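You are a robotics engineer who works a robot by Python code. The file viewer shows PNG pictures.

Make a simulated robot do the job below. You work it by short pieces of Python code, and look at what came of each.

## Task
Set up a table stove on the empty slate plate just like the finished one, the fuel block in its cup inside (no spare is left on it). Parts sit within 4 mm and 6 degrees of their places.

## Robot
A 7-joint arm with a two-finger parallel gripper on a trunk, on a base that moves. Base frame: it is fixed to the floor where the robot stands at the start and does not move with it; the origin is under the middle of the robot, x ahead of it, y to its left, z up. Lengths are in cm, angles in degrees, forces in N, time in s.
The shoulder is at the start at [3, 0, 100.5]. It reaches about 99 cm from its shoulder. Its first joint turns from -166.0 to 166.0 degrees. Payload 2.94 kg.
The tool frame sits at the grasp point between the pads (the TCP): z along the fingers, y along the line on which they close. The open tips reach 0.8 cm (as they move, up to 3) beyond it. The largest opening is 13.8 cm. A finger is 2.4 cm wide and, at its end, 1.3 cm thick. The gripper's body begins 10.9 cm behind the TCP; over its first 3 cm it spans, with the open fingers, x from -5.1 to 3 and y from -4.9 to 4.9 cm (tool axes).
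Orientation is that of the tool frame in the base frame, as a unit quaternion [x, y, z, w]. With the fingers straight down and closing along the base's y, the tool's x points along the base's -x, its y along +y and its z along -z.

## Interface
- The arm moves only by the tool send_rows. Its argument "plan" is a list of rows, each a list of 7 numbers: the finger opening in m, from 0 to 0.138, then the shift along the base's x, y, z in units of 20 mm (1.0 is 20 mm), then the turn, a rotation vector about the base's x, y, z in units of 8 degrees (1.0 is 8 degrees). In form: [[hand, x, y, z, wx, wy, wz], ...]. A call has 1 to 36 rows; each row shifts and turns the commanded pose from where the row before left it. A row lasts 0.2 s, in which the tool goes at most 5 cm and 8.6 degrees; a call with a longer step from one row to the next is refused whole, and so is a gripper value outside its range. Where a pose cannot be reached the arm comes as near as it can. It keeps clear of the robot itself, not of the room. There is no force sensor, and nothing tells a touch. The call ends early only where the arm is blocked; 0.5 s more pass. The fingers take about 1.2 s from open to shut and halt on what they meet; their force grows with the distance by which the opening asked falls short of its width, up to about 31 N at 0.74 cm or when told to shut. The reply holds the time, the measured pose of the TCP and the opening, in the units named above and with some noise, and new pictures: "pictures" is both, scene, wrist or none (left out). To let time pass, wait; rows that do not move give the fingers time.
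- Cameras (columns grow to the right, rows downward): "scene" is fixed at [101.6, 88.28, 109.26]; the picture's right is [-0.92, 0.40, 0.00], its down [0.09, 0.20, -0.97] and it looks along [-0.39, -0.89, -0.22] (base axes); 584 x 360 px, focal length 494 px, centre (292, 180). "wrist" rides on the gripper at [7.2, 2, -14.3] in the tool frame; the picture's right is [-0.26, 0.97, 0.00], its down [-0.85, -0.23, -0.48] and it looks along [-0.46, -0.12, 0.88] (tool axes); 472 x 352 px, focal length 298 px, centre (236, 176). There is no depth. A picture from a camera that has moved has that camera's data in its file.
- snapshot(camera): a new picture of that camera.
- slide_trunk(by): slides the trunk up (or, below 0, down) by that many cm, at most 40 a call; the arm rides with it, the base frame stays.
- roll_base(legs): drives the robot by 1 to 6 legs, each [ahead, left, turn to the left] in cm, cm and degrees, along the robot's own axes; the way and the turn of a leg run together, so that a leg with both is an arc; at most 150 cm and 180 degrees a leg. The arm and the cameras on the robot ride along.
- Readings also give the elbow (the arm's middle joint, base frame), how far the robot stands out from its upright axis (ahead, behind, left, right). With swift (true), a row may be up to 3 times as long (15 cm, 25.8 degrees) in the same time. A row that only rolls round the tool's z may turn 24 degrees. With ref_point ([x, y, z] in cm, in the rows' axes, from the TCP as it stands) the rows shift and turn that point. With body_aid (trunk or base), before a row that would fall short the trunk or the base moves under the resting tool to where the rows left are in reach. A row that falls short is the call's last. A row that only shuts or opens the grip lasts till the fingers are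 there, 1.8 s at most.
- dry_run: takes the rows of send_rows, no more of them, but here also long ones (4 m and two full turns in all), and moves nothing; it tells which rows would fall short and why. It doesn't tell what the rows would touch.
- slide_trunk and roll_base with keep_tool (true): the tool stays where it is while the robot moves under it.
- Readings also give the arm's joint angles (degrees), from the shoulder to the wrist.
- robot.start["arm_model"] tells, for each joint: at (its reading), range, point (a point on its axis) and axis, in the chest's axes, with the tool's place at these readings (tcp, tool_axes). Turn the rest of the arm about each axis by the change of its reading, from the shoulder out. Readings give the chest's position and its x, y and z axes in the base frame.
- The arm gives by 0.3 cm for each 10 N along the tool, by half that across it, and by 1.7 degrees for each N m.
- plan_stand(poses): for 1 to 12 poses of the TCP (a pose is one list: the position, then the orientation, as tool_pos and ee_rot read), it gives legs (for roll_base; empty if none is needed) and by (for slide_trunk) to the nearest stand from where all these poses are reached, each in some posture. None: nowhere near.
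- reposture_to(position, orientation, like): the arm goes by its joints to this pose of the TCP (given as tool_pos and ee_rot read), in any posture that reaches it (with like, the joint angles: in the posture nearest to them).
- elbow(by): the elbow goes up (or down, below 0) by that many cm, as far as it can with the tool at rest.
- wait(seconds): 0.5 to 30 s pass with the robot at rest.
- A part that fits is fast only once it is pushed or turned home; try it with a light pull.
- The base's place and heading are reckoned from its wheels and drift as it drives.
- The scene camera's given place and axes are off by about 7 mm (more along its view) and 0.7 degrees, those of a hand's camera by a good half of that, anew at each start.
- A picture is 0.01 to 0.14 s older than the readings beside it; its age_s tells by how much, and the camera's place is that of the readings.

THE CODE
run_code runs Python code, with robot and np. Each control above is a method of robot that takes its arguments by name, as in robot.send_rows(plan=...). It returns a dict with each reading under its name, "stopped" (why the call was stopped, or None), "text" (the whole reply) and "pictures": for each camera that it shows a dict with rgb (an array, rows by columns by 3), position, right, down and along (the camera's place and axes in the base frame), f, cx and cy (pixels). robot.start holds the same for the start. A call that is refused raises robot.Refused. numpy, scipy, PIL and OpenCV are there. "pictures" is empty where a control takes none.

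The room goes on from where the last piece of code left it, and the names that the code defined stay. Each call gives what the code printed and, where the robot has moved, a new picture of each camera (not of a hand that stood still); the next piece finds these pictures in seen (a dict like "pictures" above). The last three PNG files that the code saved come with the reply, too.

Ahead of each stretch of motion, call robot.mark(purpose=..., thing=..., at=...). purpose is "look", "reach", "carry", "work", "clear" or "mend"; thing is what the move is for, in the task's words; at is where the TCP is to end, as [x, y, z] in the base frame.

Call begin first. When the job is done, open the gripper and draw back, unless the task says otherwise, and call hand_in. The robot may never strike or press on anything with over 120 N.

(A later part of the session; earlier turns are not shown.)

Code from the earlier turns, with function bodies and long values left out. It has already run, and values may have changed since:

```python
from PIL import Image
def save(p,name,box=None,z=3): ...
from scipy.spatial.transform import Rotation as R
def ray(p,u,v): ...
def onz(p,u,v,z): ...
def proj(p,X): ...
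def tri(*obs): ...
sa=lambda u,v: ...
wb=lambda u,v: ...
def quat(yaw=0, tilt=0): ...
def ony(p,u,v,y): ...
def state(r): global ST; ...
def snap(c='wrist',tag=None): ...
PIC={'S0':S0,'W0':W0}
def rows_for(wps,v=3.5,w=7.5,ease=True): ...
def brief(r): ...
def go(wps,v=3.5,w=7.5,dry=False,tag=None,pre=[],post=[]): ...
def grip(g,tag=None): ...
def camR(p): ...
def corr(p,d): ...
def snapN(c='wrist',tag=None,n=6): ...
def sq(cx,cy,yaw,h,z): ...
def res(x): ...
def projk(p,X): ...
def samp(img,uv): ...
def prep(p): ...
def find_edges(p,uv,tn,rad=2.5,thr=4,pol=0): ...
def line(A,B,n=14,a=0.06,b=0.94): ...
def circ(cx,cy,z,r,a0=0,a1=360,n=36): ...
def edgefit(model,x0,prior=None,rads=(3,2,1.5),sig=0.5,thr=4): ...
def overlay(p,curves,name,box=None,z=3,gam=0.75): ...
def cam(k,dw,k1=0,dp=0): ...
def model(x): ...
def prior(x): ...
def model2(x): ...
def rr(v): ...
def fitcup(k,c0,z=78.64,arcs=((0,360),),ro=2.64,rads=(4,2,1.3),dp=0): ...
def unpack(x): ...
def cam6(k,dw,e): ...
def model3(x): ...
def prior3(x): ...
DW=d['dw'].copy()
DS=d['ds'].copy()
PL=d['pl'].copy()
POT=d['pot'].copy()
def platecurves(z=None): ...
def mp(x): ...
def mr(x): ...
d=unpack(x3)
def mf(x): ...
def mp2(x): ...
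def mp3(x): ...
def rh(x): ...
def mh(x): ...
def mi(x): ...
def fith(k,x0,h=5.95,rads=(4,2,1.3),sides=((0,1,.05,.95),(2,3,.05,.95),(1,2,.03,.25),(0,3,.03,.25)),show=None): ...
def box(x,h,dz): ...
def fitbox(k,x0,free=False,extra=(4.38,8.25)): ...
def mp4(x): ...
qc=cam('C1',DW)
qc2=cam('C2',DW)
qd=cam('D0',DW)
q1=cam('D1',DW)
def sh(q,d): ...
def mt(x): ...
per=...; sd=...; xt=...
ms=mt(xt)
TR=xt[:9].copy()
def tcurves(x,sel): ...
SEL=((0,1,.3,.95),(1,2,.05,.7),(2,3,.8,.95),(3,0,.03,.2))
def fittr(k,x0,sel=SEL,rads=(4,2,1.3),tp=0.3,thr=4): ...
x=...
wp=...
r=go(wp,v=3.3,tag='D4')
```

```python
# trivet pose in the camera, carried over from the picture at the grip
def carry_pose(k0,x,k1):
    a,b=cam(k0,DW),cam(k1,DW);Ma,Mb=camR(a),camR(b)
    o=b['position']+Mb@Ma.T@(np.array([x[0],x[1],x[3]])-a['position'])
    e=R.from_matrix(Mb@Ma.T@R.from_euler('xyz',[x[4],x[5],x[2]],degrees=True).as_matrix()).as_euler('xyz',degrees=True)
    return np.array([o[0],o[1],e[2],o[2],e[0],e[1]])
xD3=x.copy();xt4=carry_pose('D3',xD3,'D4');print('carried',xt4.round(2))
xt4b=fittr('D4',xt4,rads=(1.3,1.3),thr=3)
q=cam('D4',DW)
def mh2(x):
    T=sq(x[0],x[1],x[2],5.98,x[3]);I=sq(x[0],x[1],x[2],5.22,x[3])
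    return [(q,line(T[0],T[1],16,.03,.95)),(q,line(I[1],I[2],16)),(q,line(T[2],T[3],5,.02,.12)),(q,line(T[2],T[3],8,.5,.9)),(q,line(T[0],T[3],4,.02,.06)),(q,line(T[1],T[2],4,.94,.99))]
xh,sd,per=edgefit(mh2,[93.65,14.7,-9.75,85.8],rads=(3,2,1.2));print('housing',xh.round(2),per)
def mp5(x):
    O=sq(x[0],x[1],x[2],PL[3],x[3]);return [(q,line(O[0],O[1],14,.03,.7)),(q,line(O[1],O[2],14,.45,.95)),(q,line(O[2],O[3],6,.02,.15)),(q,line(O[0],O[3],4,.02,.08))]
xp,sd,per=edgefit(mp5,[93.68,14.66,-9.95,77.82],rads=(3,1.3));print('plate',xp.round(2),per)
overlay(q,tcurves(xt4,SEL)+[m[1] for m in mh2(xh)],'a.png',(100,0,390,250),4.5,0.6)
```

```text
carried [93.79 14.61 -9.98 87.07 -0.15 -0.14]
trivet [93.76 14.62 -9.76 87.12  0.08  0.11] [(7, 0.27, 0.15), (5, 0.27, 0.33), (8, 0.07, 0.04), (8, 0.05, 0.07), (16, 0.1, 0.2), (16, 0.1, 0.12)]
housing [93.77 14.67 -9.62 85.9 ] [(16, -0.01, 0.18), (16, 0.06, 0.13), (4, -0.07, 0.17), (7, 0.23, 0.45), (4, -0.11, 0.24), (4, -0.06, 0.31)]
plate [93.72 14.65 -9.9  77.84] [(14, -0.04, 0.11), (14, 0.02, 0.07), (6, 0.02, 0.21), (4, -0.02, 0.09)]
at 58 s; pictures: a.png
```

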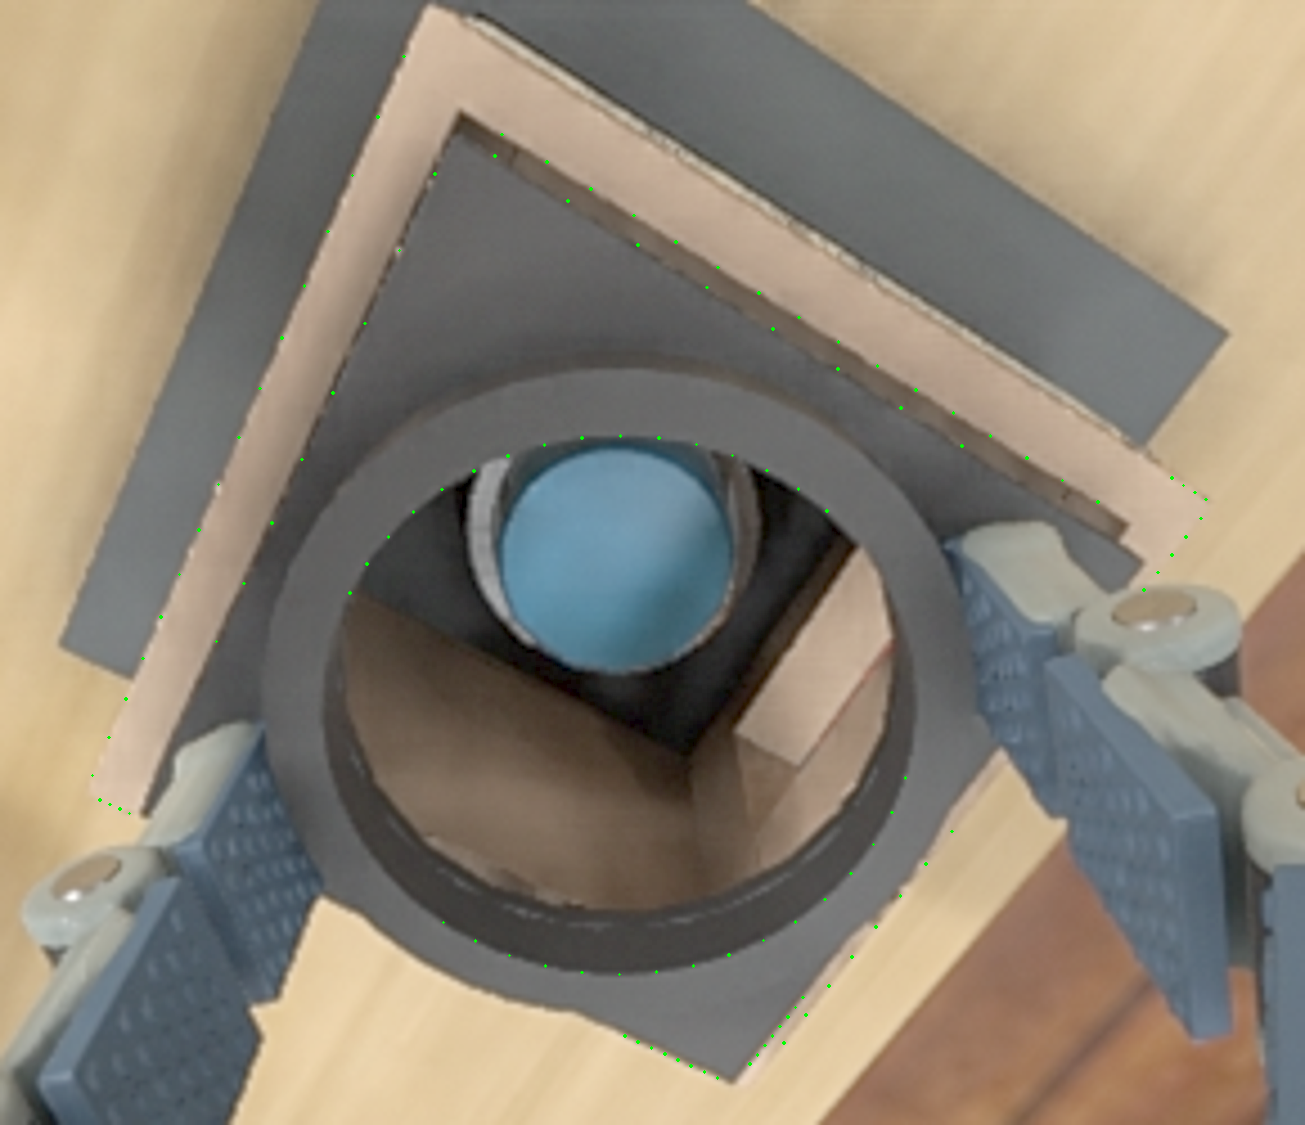

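```python
r=go([((93.5,14.59,88.1),quat(-54.55),None)],v=0.55,tag='D5')
q=cam('D5',DW)
xt5=carry_pose('D3',xD3,'D5');print('carried',xt5.round(2));fittr('D5',xt5,rads=(1.3,1.3),thr=3)
xh,sd,per=edgefit(mh2,[93.72,14.67,-9.7,85.85],rads=(3,2,1.2));print('housing',xh.round(2),per)
save(PIC['D5'],'a.png',(100,0,400,270),4)
save(PIC['SD5'],'b.png',(85,170,225,300),8)
```

```text
t 59.0 pos [93.6, 14.5, 88.36] cmd [93.5  14.59 88.1 ] ypr [-54.6  -0.   -0.2] open 9.19 j [-0.9, 57.5, -12.0, 54.5, 10.7, 68.8, 45.2] stop None
carried [ 93.52  14.82 -10.04  85.85  -0.19  -0.16]
trivet [ 93.49  14.8  -10.6   85.87  -0.26  -0.05] [(7, 0.78, 0.51), (2, -0.04, 0.14), (8, 0.18, 0.17), (8, 0.29, 0.09), (16, 0.18, 0.29), (16, 0.26, 0.2)]
housing [93.57 14.83 -9.67 85.97] [(16, 0.03, 0.14), (16, -0.02, 0.05), (5, -0.23, 0.25), (8, 0.18, 0.23), (1, 0.89, 0.0), (4, -0.1, 0.28)]
at 59 s; pictures: scene, wrist, a.png, b.png
```

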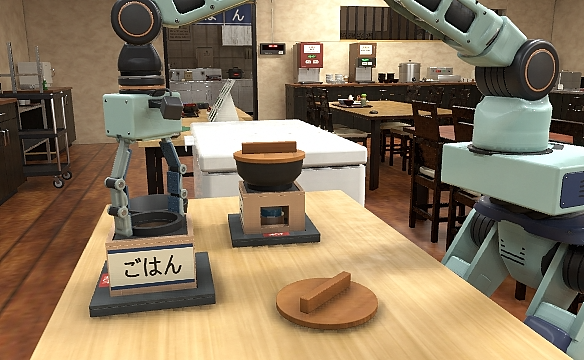

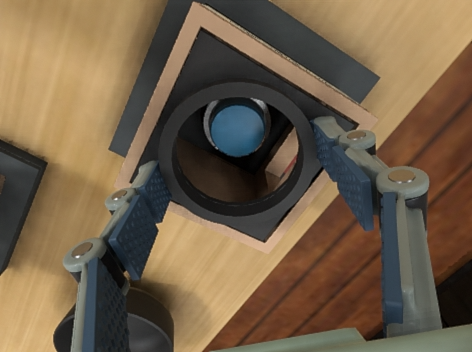

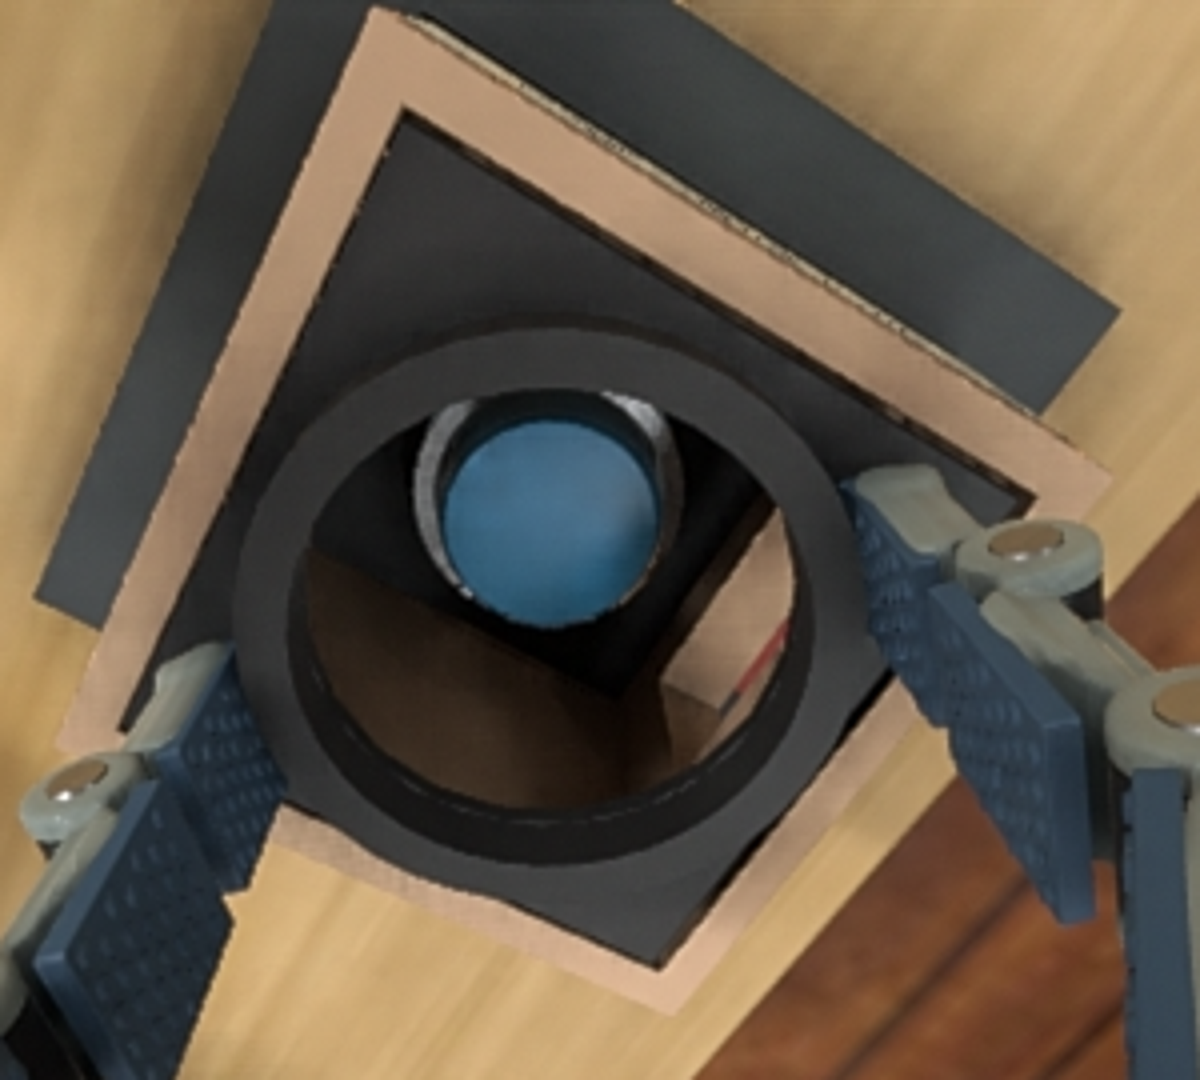

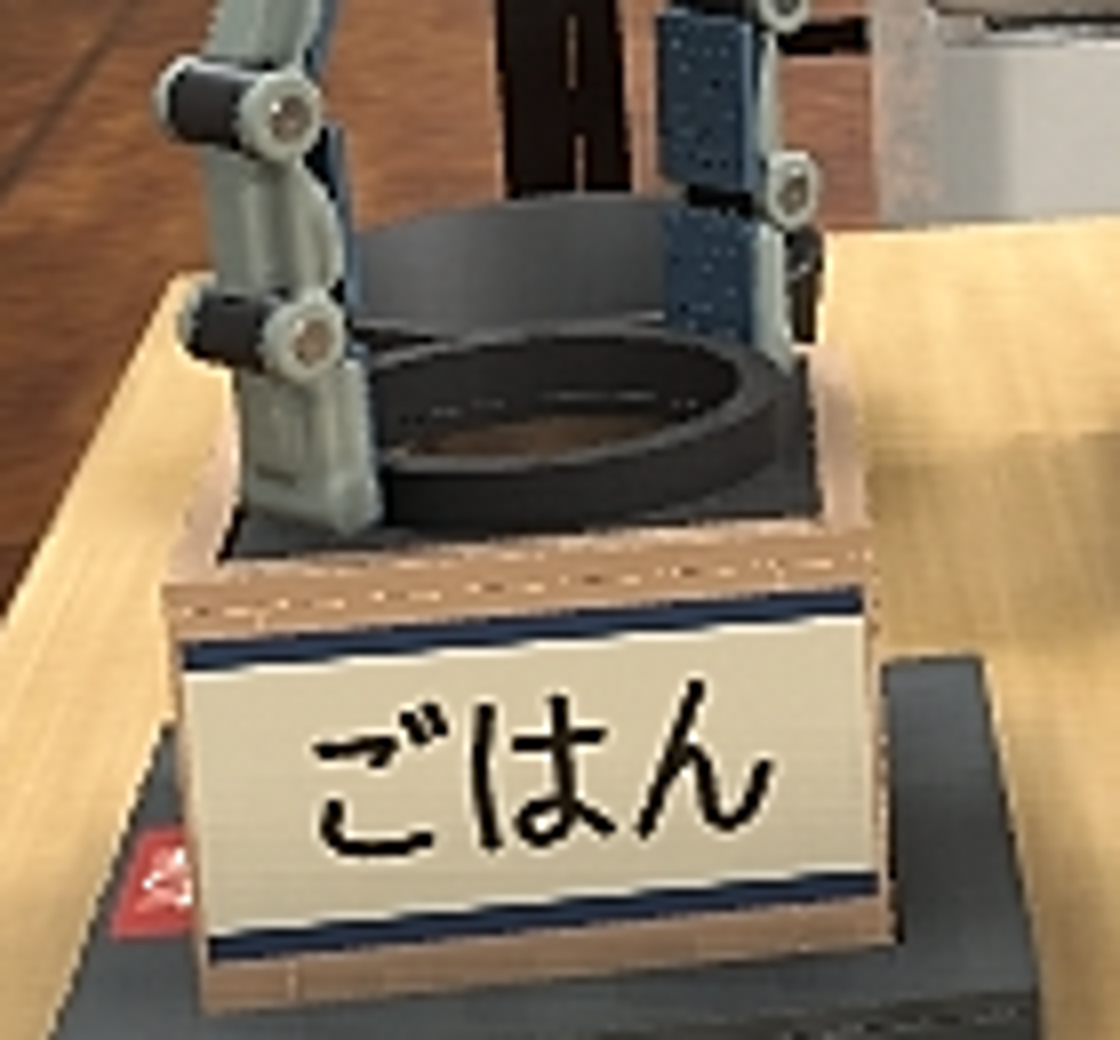

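```python
def silh(q,c,r0,z0,r1,z1,side,n=8,a=.1,b=.9):
    # silhouette line of a cone frustum (upright) seen from camera q
    k=(r1-r0)/(z1-z0);o=q['position'];dx=o[:2]-c;D=np.linalg.norm(dx);ph=np.arctan2(dx[1],dx[0])
    cs=np.clip((r0+k*(o[2]-z0))/D,-1,1);t=ph+side*np.arccos(cs);u=np.array([np.cos(t),np.sin(t)])
    return line(np.r_[c+r0*u,z0],np.r_[c+r1*u,z1],n,a,b)
qs=cam('SA1',DS);qa=cam6('A1',DW,d['dp']['A1']);q2=cam6('A2',DW,d['dp']['A2']);q5=cam6('A5',DW,d['dp']['A5'])
def mpot(x):
    c=x[:2];z0,r0,z1,r1,z2,r2=x[2:8];m=[]
    for sd_ in(1,-1): m+=[(qs,silh(qs,c,r0,z0,r1,z1,sd_)),(qs,silh(qs,c,r1,z1,r2,z2,sd_,8,.1,.8))]
    m+=[(qs,circ(*c,z0,r0,-170,-20,20)),(qa,circ(*c,z0,r0,-150,15,24)),(q2,circ(*c,z0,r0,-165,-20,24)),(qa,circ(*c,z1,r1,60,150,14)),(q2,circ(*c,z1,r1,60,140,14)),(q5,circ(*c,z1,r1,70,150,14)),(q5,circ(*c,z0,r0,60,150,14)),(q5,circ(*c,z0,x[8],60,150,14))]
    return m
xpot,sd,per=edgefit(mpot,[*POT[:2],81.5,6.84,79,6.5,77,4.6,6.52],rads=(3,2,1.3),thr=3);print(xpot.round(2),sd.round(2),per)
ms=mpot(xpot)
overlay(qs,[m[1] for m in ms[:5]],'a.png',(112,188,198,242),14,0.6)
overlay(q5,[m[1] for m in ms[-3:]],'b.png',(205,200,385,352),6,0.5)
```

```text
[  89.28  -15.35   81.51    6.89   78.34    6.36 2463.7  2251.28    6.58] [0.01 0.04 0.04 0.01 0.06 0.03 0.   0.   0.02] [(8, 0.13, 0.13), (0, None, None), (8, 0.12, 0.06), (0, None, None), (20, -0.03, 0.43), (24, -0.0, 0.15), (24, -0.05, 0.16), (14, 0.09, 0.17), (14, 0.07, 0.1), (11, -0.12, 0.3), (13, -0.12, 0.29), (14, 0.07, 0.27)]
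at 59 s; pictures: a.png, b.png
```

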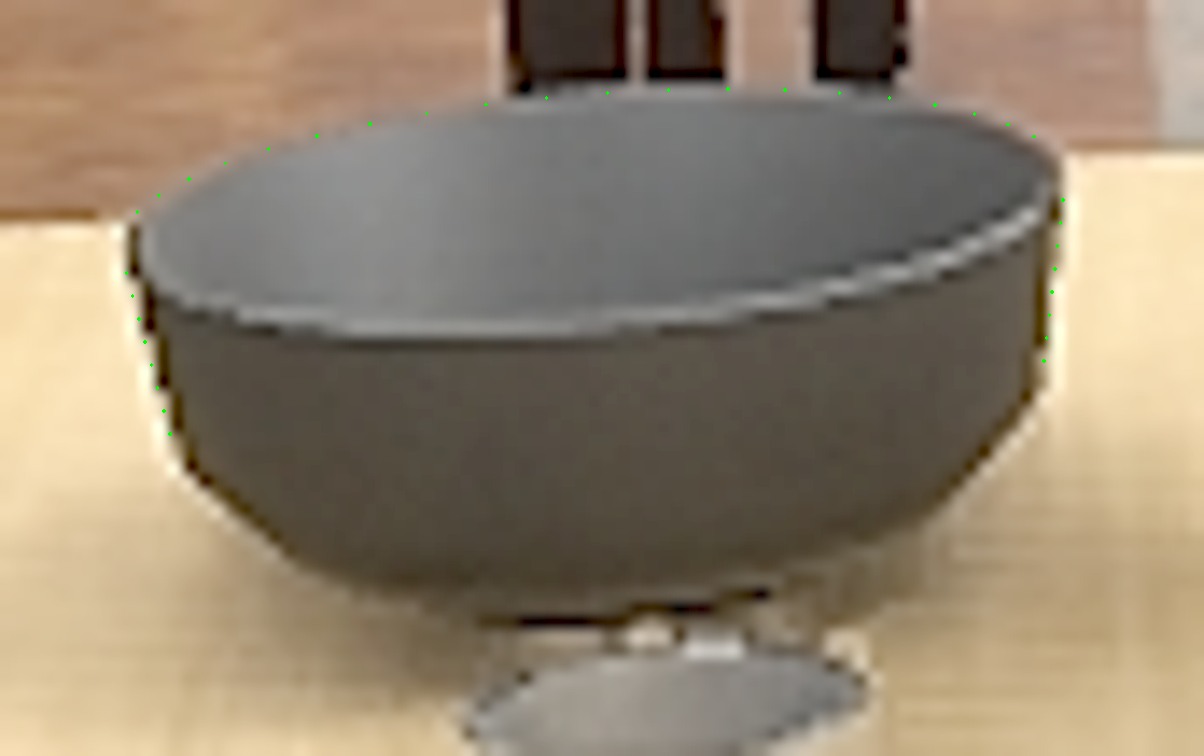

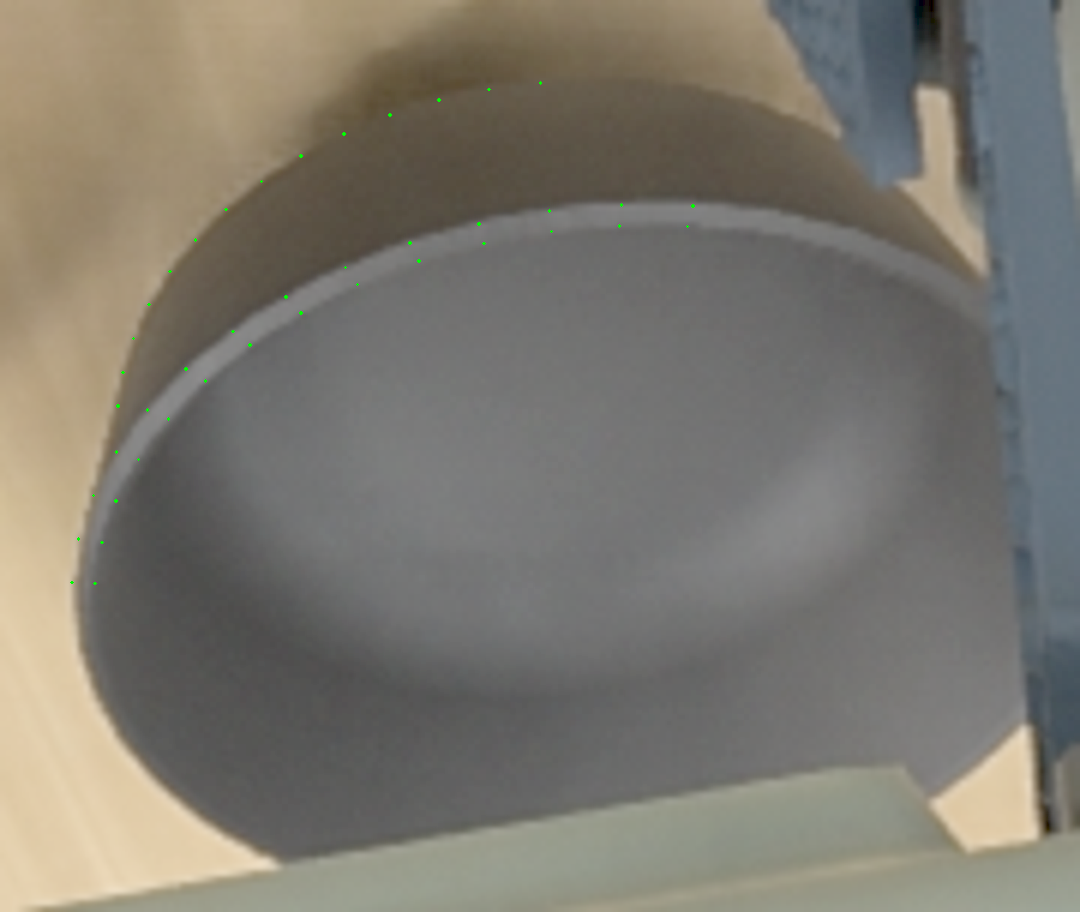

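```python
nn=np.array([np.cos(np.radians(-10)),np.sin(np.radians(-10)),0]);tt=np.array([-nn[1],nn[0],0])
RP=R.from_rotvec(-np.radians(9.5)*tt)*quat(-100);dz=RP.apply([0,0,1]);print(dz,RP.apply([0,1,0]))
G=np.array([89.28,-15.38,81.8])-6.77*nn;print(G)
robot.mark(purpose='clear',thing='trivet ring',at=[93,13.5,92.5])
go([((93.5,14.59,91),None,11),((92.8,13,93),quat(-58),11)],v=2.6,pre=[[0.11,0,0,0,0,0,0]],tag='D6')
save(PIC['D6'],'b.png',(80,0,400,270),4)
robot.mark(purpose='reach',thing='pot',at=[float(v) for v in G])
go([((88,1,94),R.from_rotvec(-np.radians(4)*tt)*quat(-82),4.5),(G-8.5*dz+[0.5,2,0],RP,4.5),(G-4.5*dz,RP,4.5)],v=3.5,tag='E1')
q=cam('E1',DW)
overlay(q,[circ(89.28,-15.38,81.5,6.89,n=60)],'a.png',None,3,0.6)
```

```text
[ 0.16254016 -0.02866022 -0.9862856 ] [ 0.97130171 -0.1712667   0.16504761]
[ 82.61285151 -14.20440184  81.8       ]
t 60.8 pos [92.87, 12.89, 92.98] cmd [92.8 13.  93. ] ypr [-57.9   0.   -0. ] open 10.98 j [0.2, 53.7, -12.9, 54.1, 10.8, 73.2, 46.8] stop None
t 63.6 pos [81.96, -14.04, 86.23] cmd [ 81.88 -14.08  86.24] ypr [-99.8  -9.2  -1.7] open 4.47 j [22.5, 49.2, -18.5, 76.7, 23.8, 49.2, 51.3] stop None
at 64 s; pictures: scene, wrist, b.png, a.png
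```

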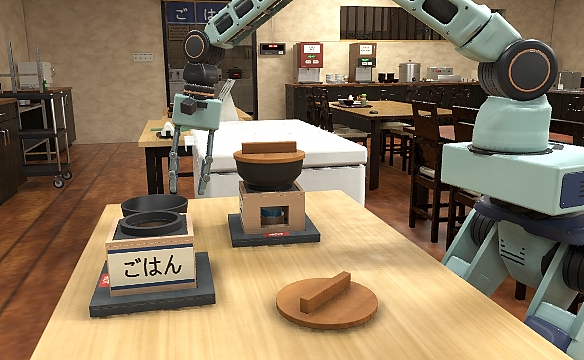

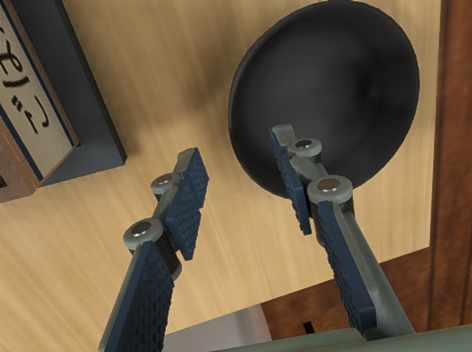

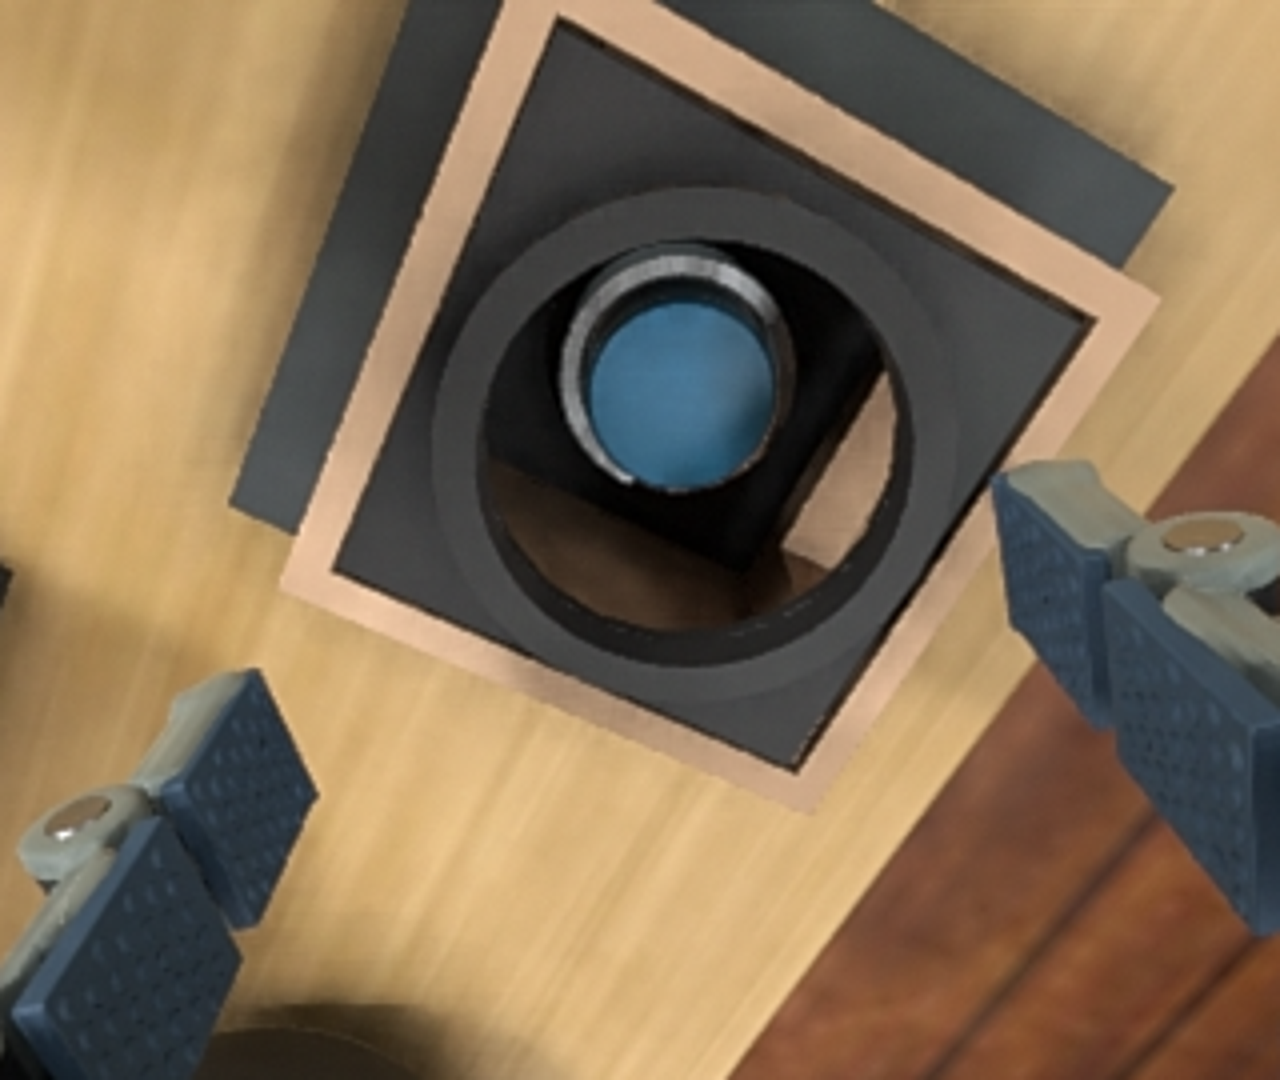

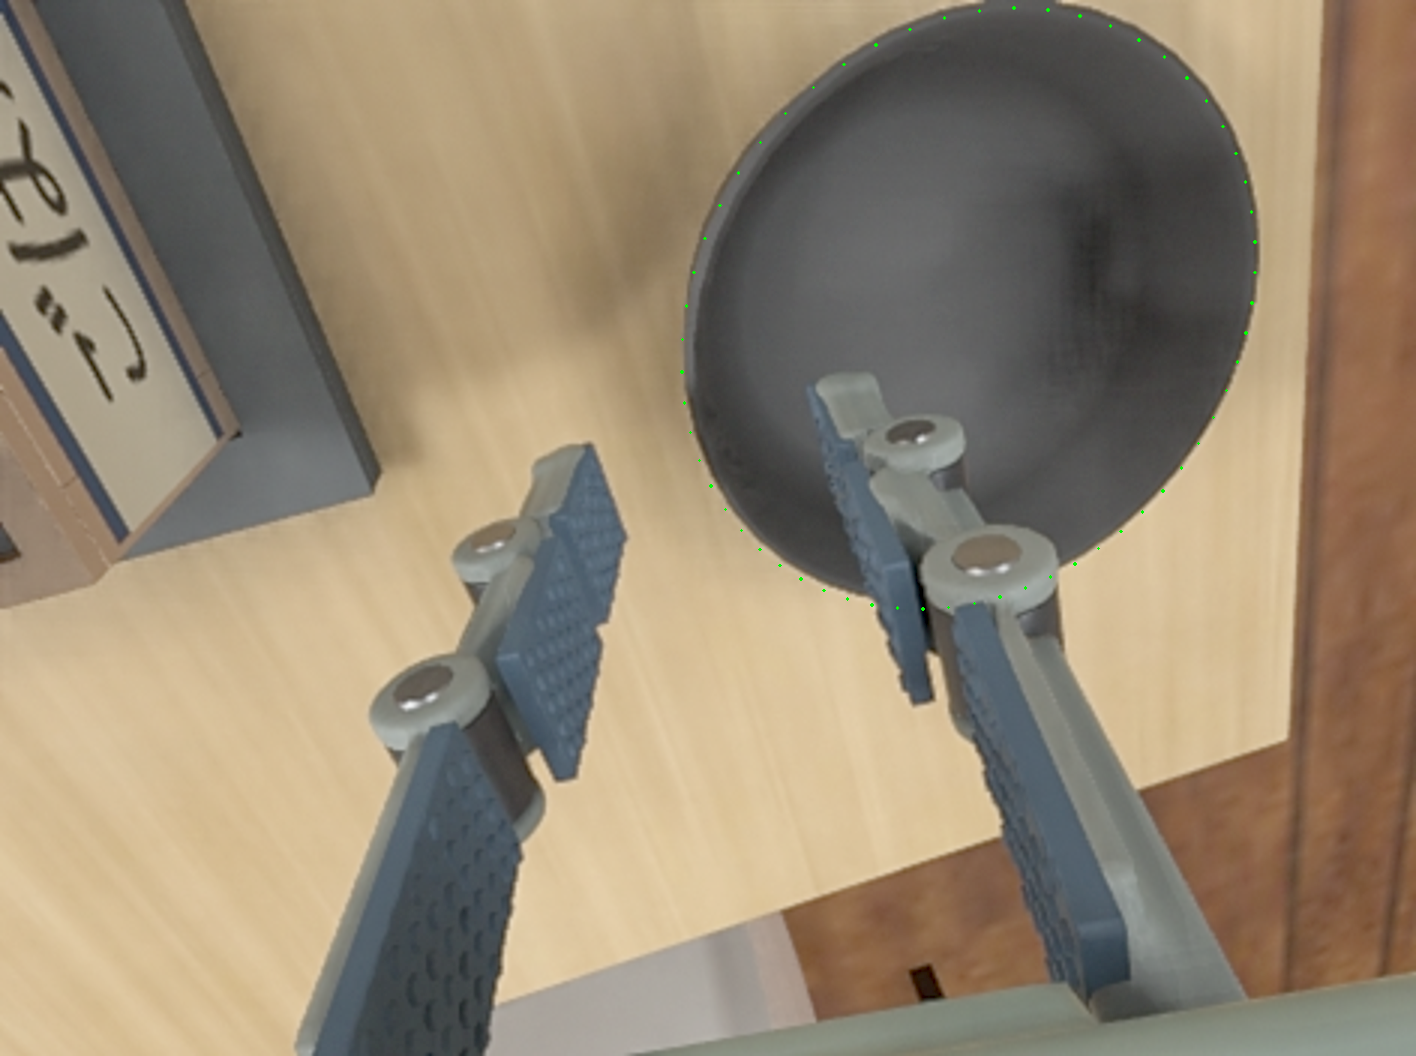

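```python
def potc(x,dzz,r_,a,b,n=24):
    return R.from_euler('xy',x[3:5],degrees=True).apply(circ(0,0,dzz,r_,a,b,n))+x[:3]
def fitpot(k,x0,arcs=((-80,60),(190,240)),tp=0.2,rads=(4,2,1.3),show=None,rr=6.88):
    q=cam(k,DW)
    x,sd,per=edgefit(lambda x:[(q,potc(x,0,rr,a,b)) for a,b in arcs],x0,lambda x:x[3:5]/tp,rads=rads);print('pot',x.round(2),sd.round(2),per)
    if show: overlay(q,[potc(x,0,rr,0,360,60)],show,None,3,0.6)
    return x
x=fitpot('E1',[89.28,-15.3,81.5,0,0],arcs=((-60,60),(60,170),(180,240)))
G=np.array([89.28,-15.3,81.8])-6.77*nn
r=go([(G,RP,4.5)],v=1.8,tag='E2')
x=fitpot('E2',[89.28,-15.3,81.5,0,0],arcs=((-70,40),(100,170),(180,235)),show='a.png')
```

```text
pot [ 89.39 -15.24  81.53   0.    -0.03] [0.01 0.01 0.02 0.15 0.16] [(22, 0.03, 0.11), (14, 0.02, 0.36), (19, 0.01, 0.09)]
t 64.9 pos [82.57, -14.21, 81.73] cmd [ 82.61 -14.12  81.8 ] ypr [-99.8  -9.2  -1.7] open 4.47 j [23.1, 54.0, -17.3, 75.7, 25.0, 45.4, 50.7] stop None
pot [ 89.32 -15.27  81.41  -0.03   0.1 ] [0.01 0.01 0.01 0.12 0.13] [(24, 0.0, 0.12), (21, -0.02, 0.23), (24, 0.02, 0.15)]
at 65 s; pictures: scene, wrist, a.png
```

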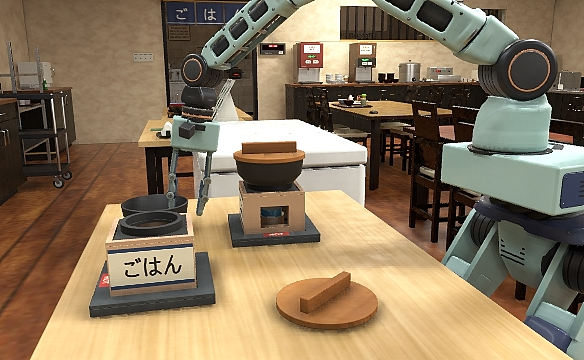

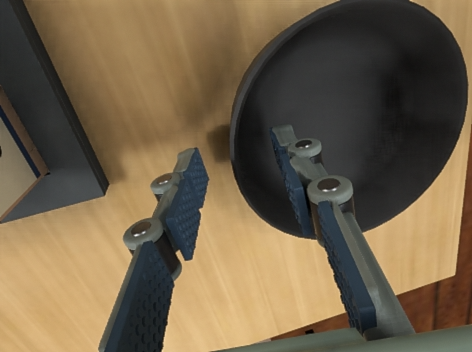

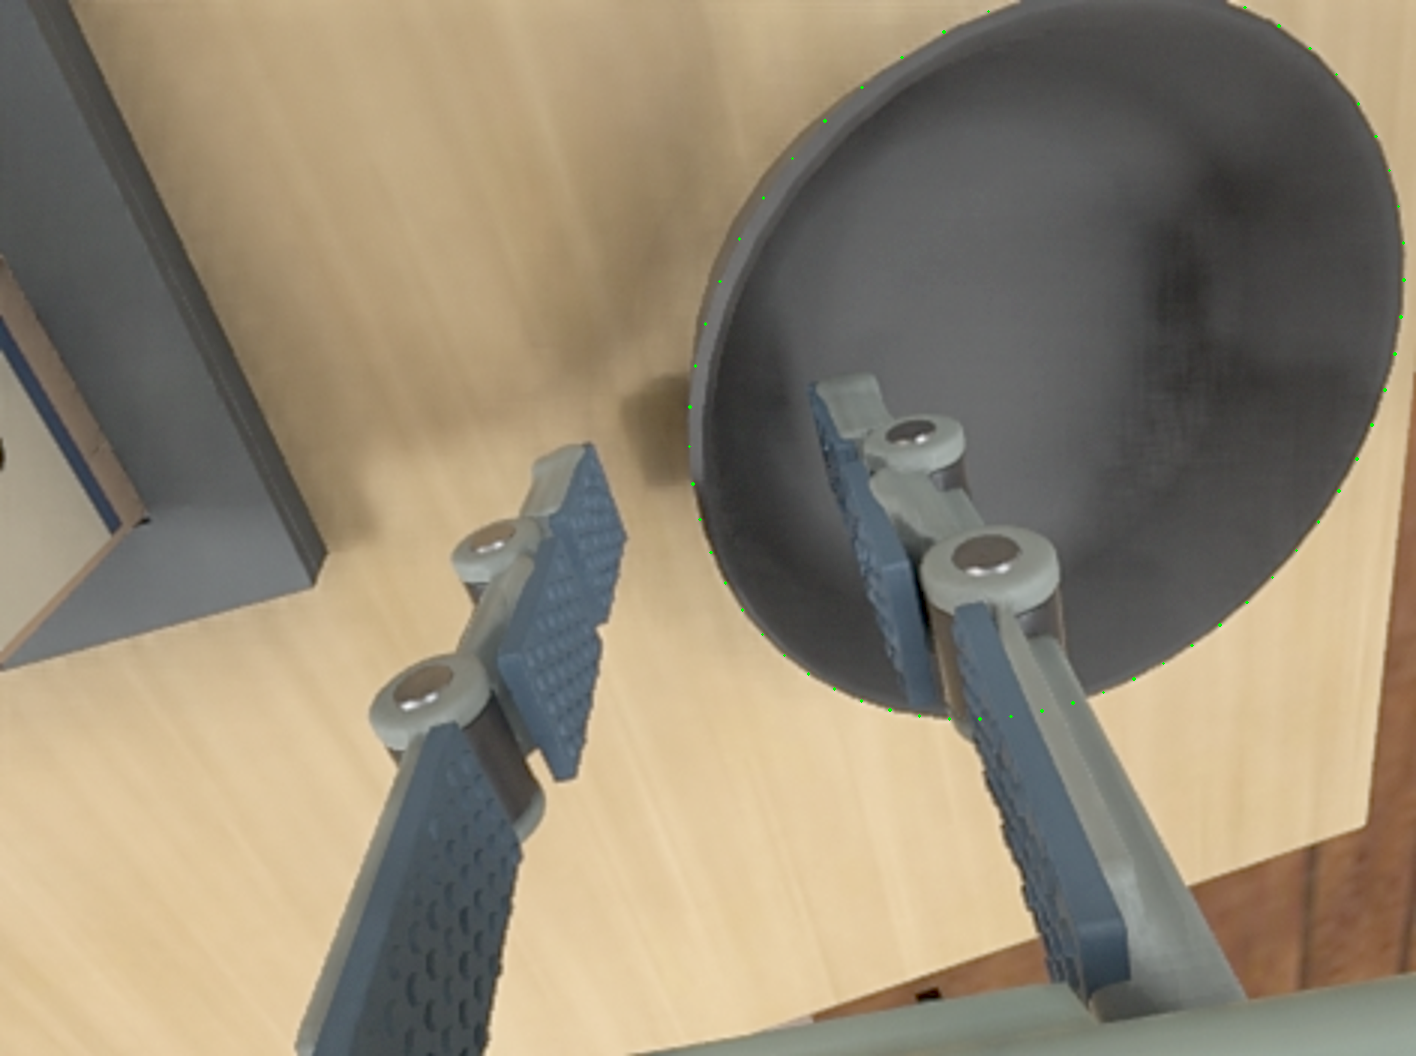

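```python
ARC=((-70,40),(100,160),(195,235))
grip(0,tag='E3')
xE3=fitpot('E3',x,arcs=ARC,tp=3)
if ST['opening']>0.1 and abs(xE3[3])<2 and abs(xE3[4])<2.5:
    robot.mark(purpose='carry',thing='pot',at=[86.95,15.8,92.1])
    go([(G+[0.1,0.2,3.5],None,None)],v=1.3,tag='E4')
    xE4=fitpot('E4',xE3+[0.1,0.2,3.4,0,0],arcs=ARC,tp=5,rads=(8,4,2,1.3),show='a.png')
    save(PIC['SE4'],'b.png',(105,140,235,250),9)
```

```text
t 65.8 pos [82.65, -14.22, 81.75] cmd [ 82.61 -14.12  81.8 ] ypr [-99.9  -9.2  -1.7] open 0.77 j [23.1, 53.9, -17.3, 75.6, 25.0, 45.4, 50.8] stop None
pot [ 89.36 -15.28  81.25  -2.7   -1.17] [0.02 0.02 0.02 0.24 0.29] [(24, -0.03, 0.3), (19, 0.0, 0.5), (9, -0.1, 0.5)]
at 66 s; pictures: scene, wrist
```

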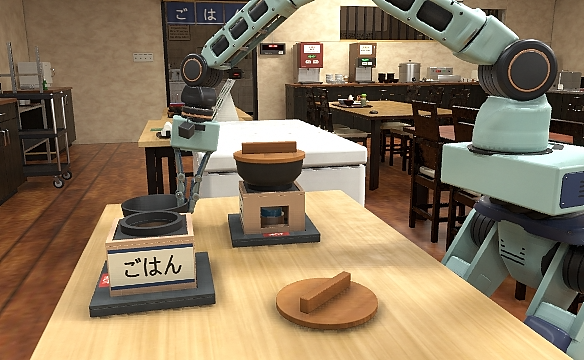

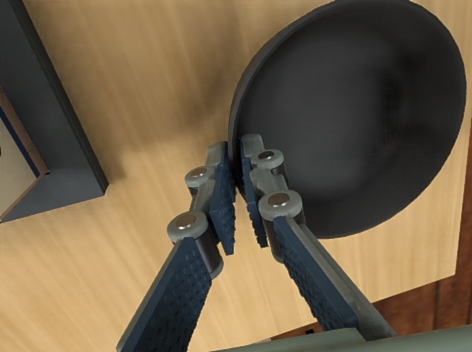

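```python
ARC=((-90,50),(105,135))
xE3=fitpot('E3',x,arcs=ARC,tp=1,show='a.png')
save(PIC['E3'],'b.png',(170,100,310,270),7)
im=Image.new('RGB',(1200,900))
for i,k in enumerate(('SE2','SE3')): im.paste(Image.fromarray(PIC[k]['rgb']).crop((155,150,215,240)).resize((600,900),Image.BICUBIC),(600*i,0))
im.save('c.png')
```

```text
pot [ 89.06 -15.3   81.66   0.01  -0.83] [0.04 0.01 0.06 0.39 0.26] [(23, -0.01, 0.13), (24, 0.01, 0.52)]
at 66 s; pictures: a.png, b.png, c.png
```

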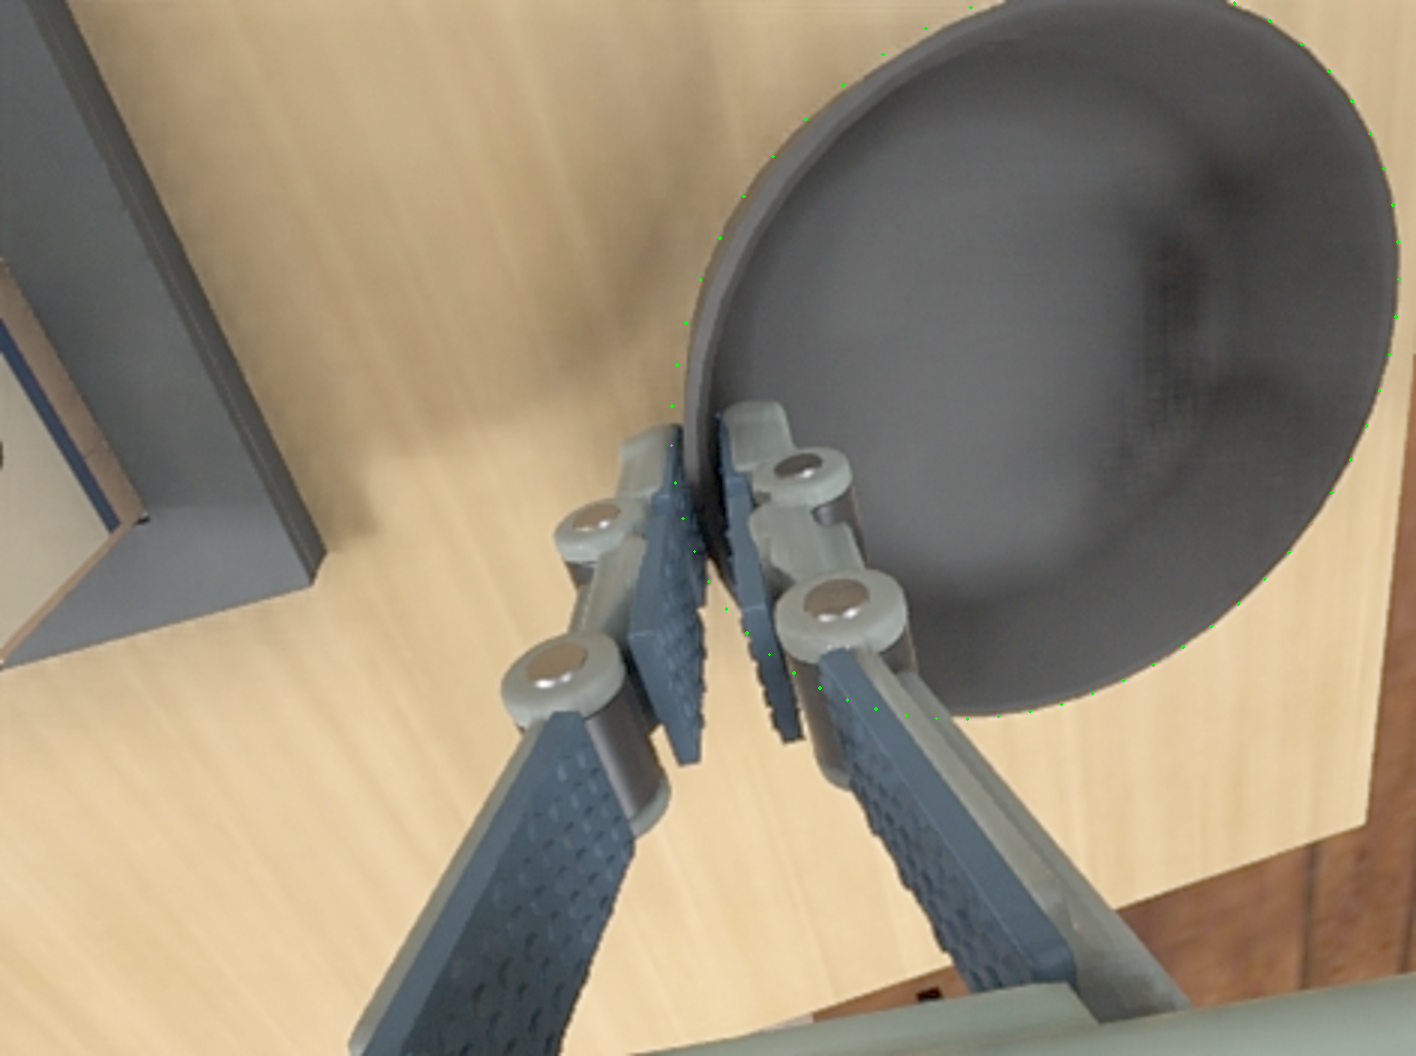

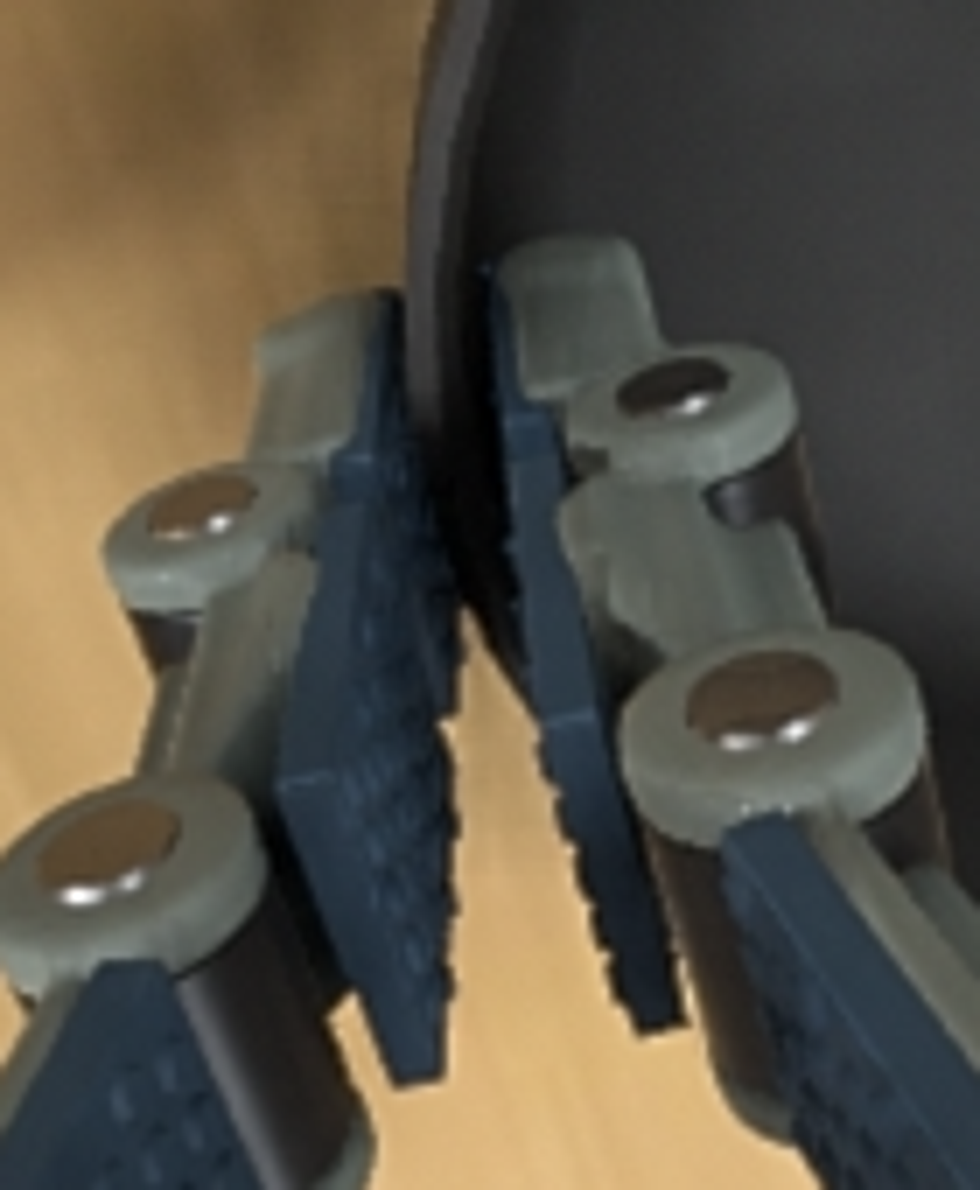

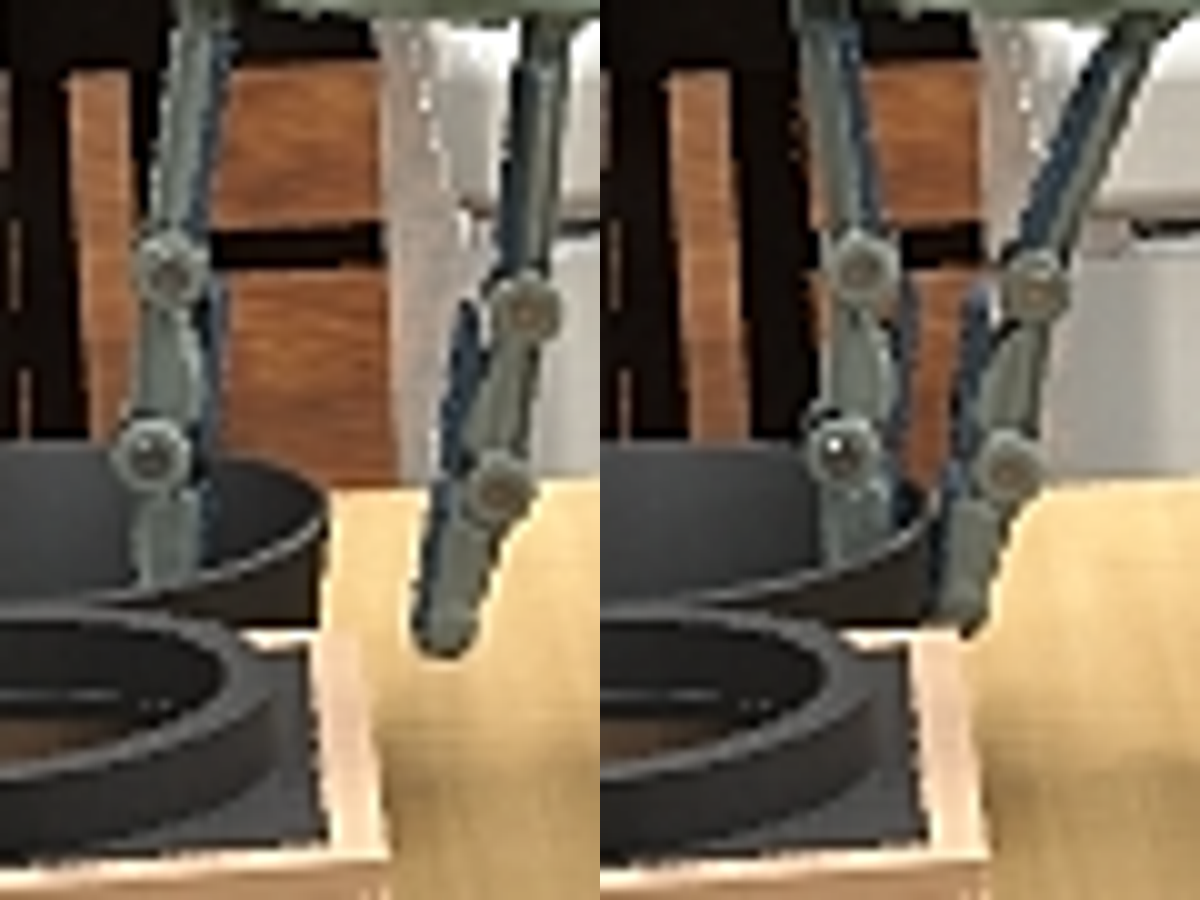

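```python
robot.mark(purpose='carry',thing='pot',at=[86.95,15.8,92.1])
go([(G+[0.1,0.2,4],None,None)],v=1.3,tag='E4')
ARC=((-90,50),(150,172))
xE4=fitpot('E4',[89.33,-15.1,85.3,0,1],arcs=ARC,tp=3,rads=(8,4,2,1.3),show='a.png')
save(PIC['SE4'],'b.png',(105,140,235,250),9)
```

```text
t 67.3 pos [82.71, -13.95, 85.76] cmd [ 82.71 -13.92  85.8 ] ypr [-100.    -8.9   -1.8] open 0.77 j [21.9, 50.5, -18.8, 75.2, 23.5, 49.5, 52.4] stop None
pot [ 89.27 -15.09  85.41   0.09   1.46] [0.01 0.03 0.04 0.36 0.27] [(23, -0.01, 0.13), (23, -0.03, 0.3)]
at 67 s; pictures: scene, wrist, a.png, b.png
```

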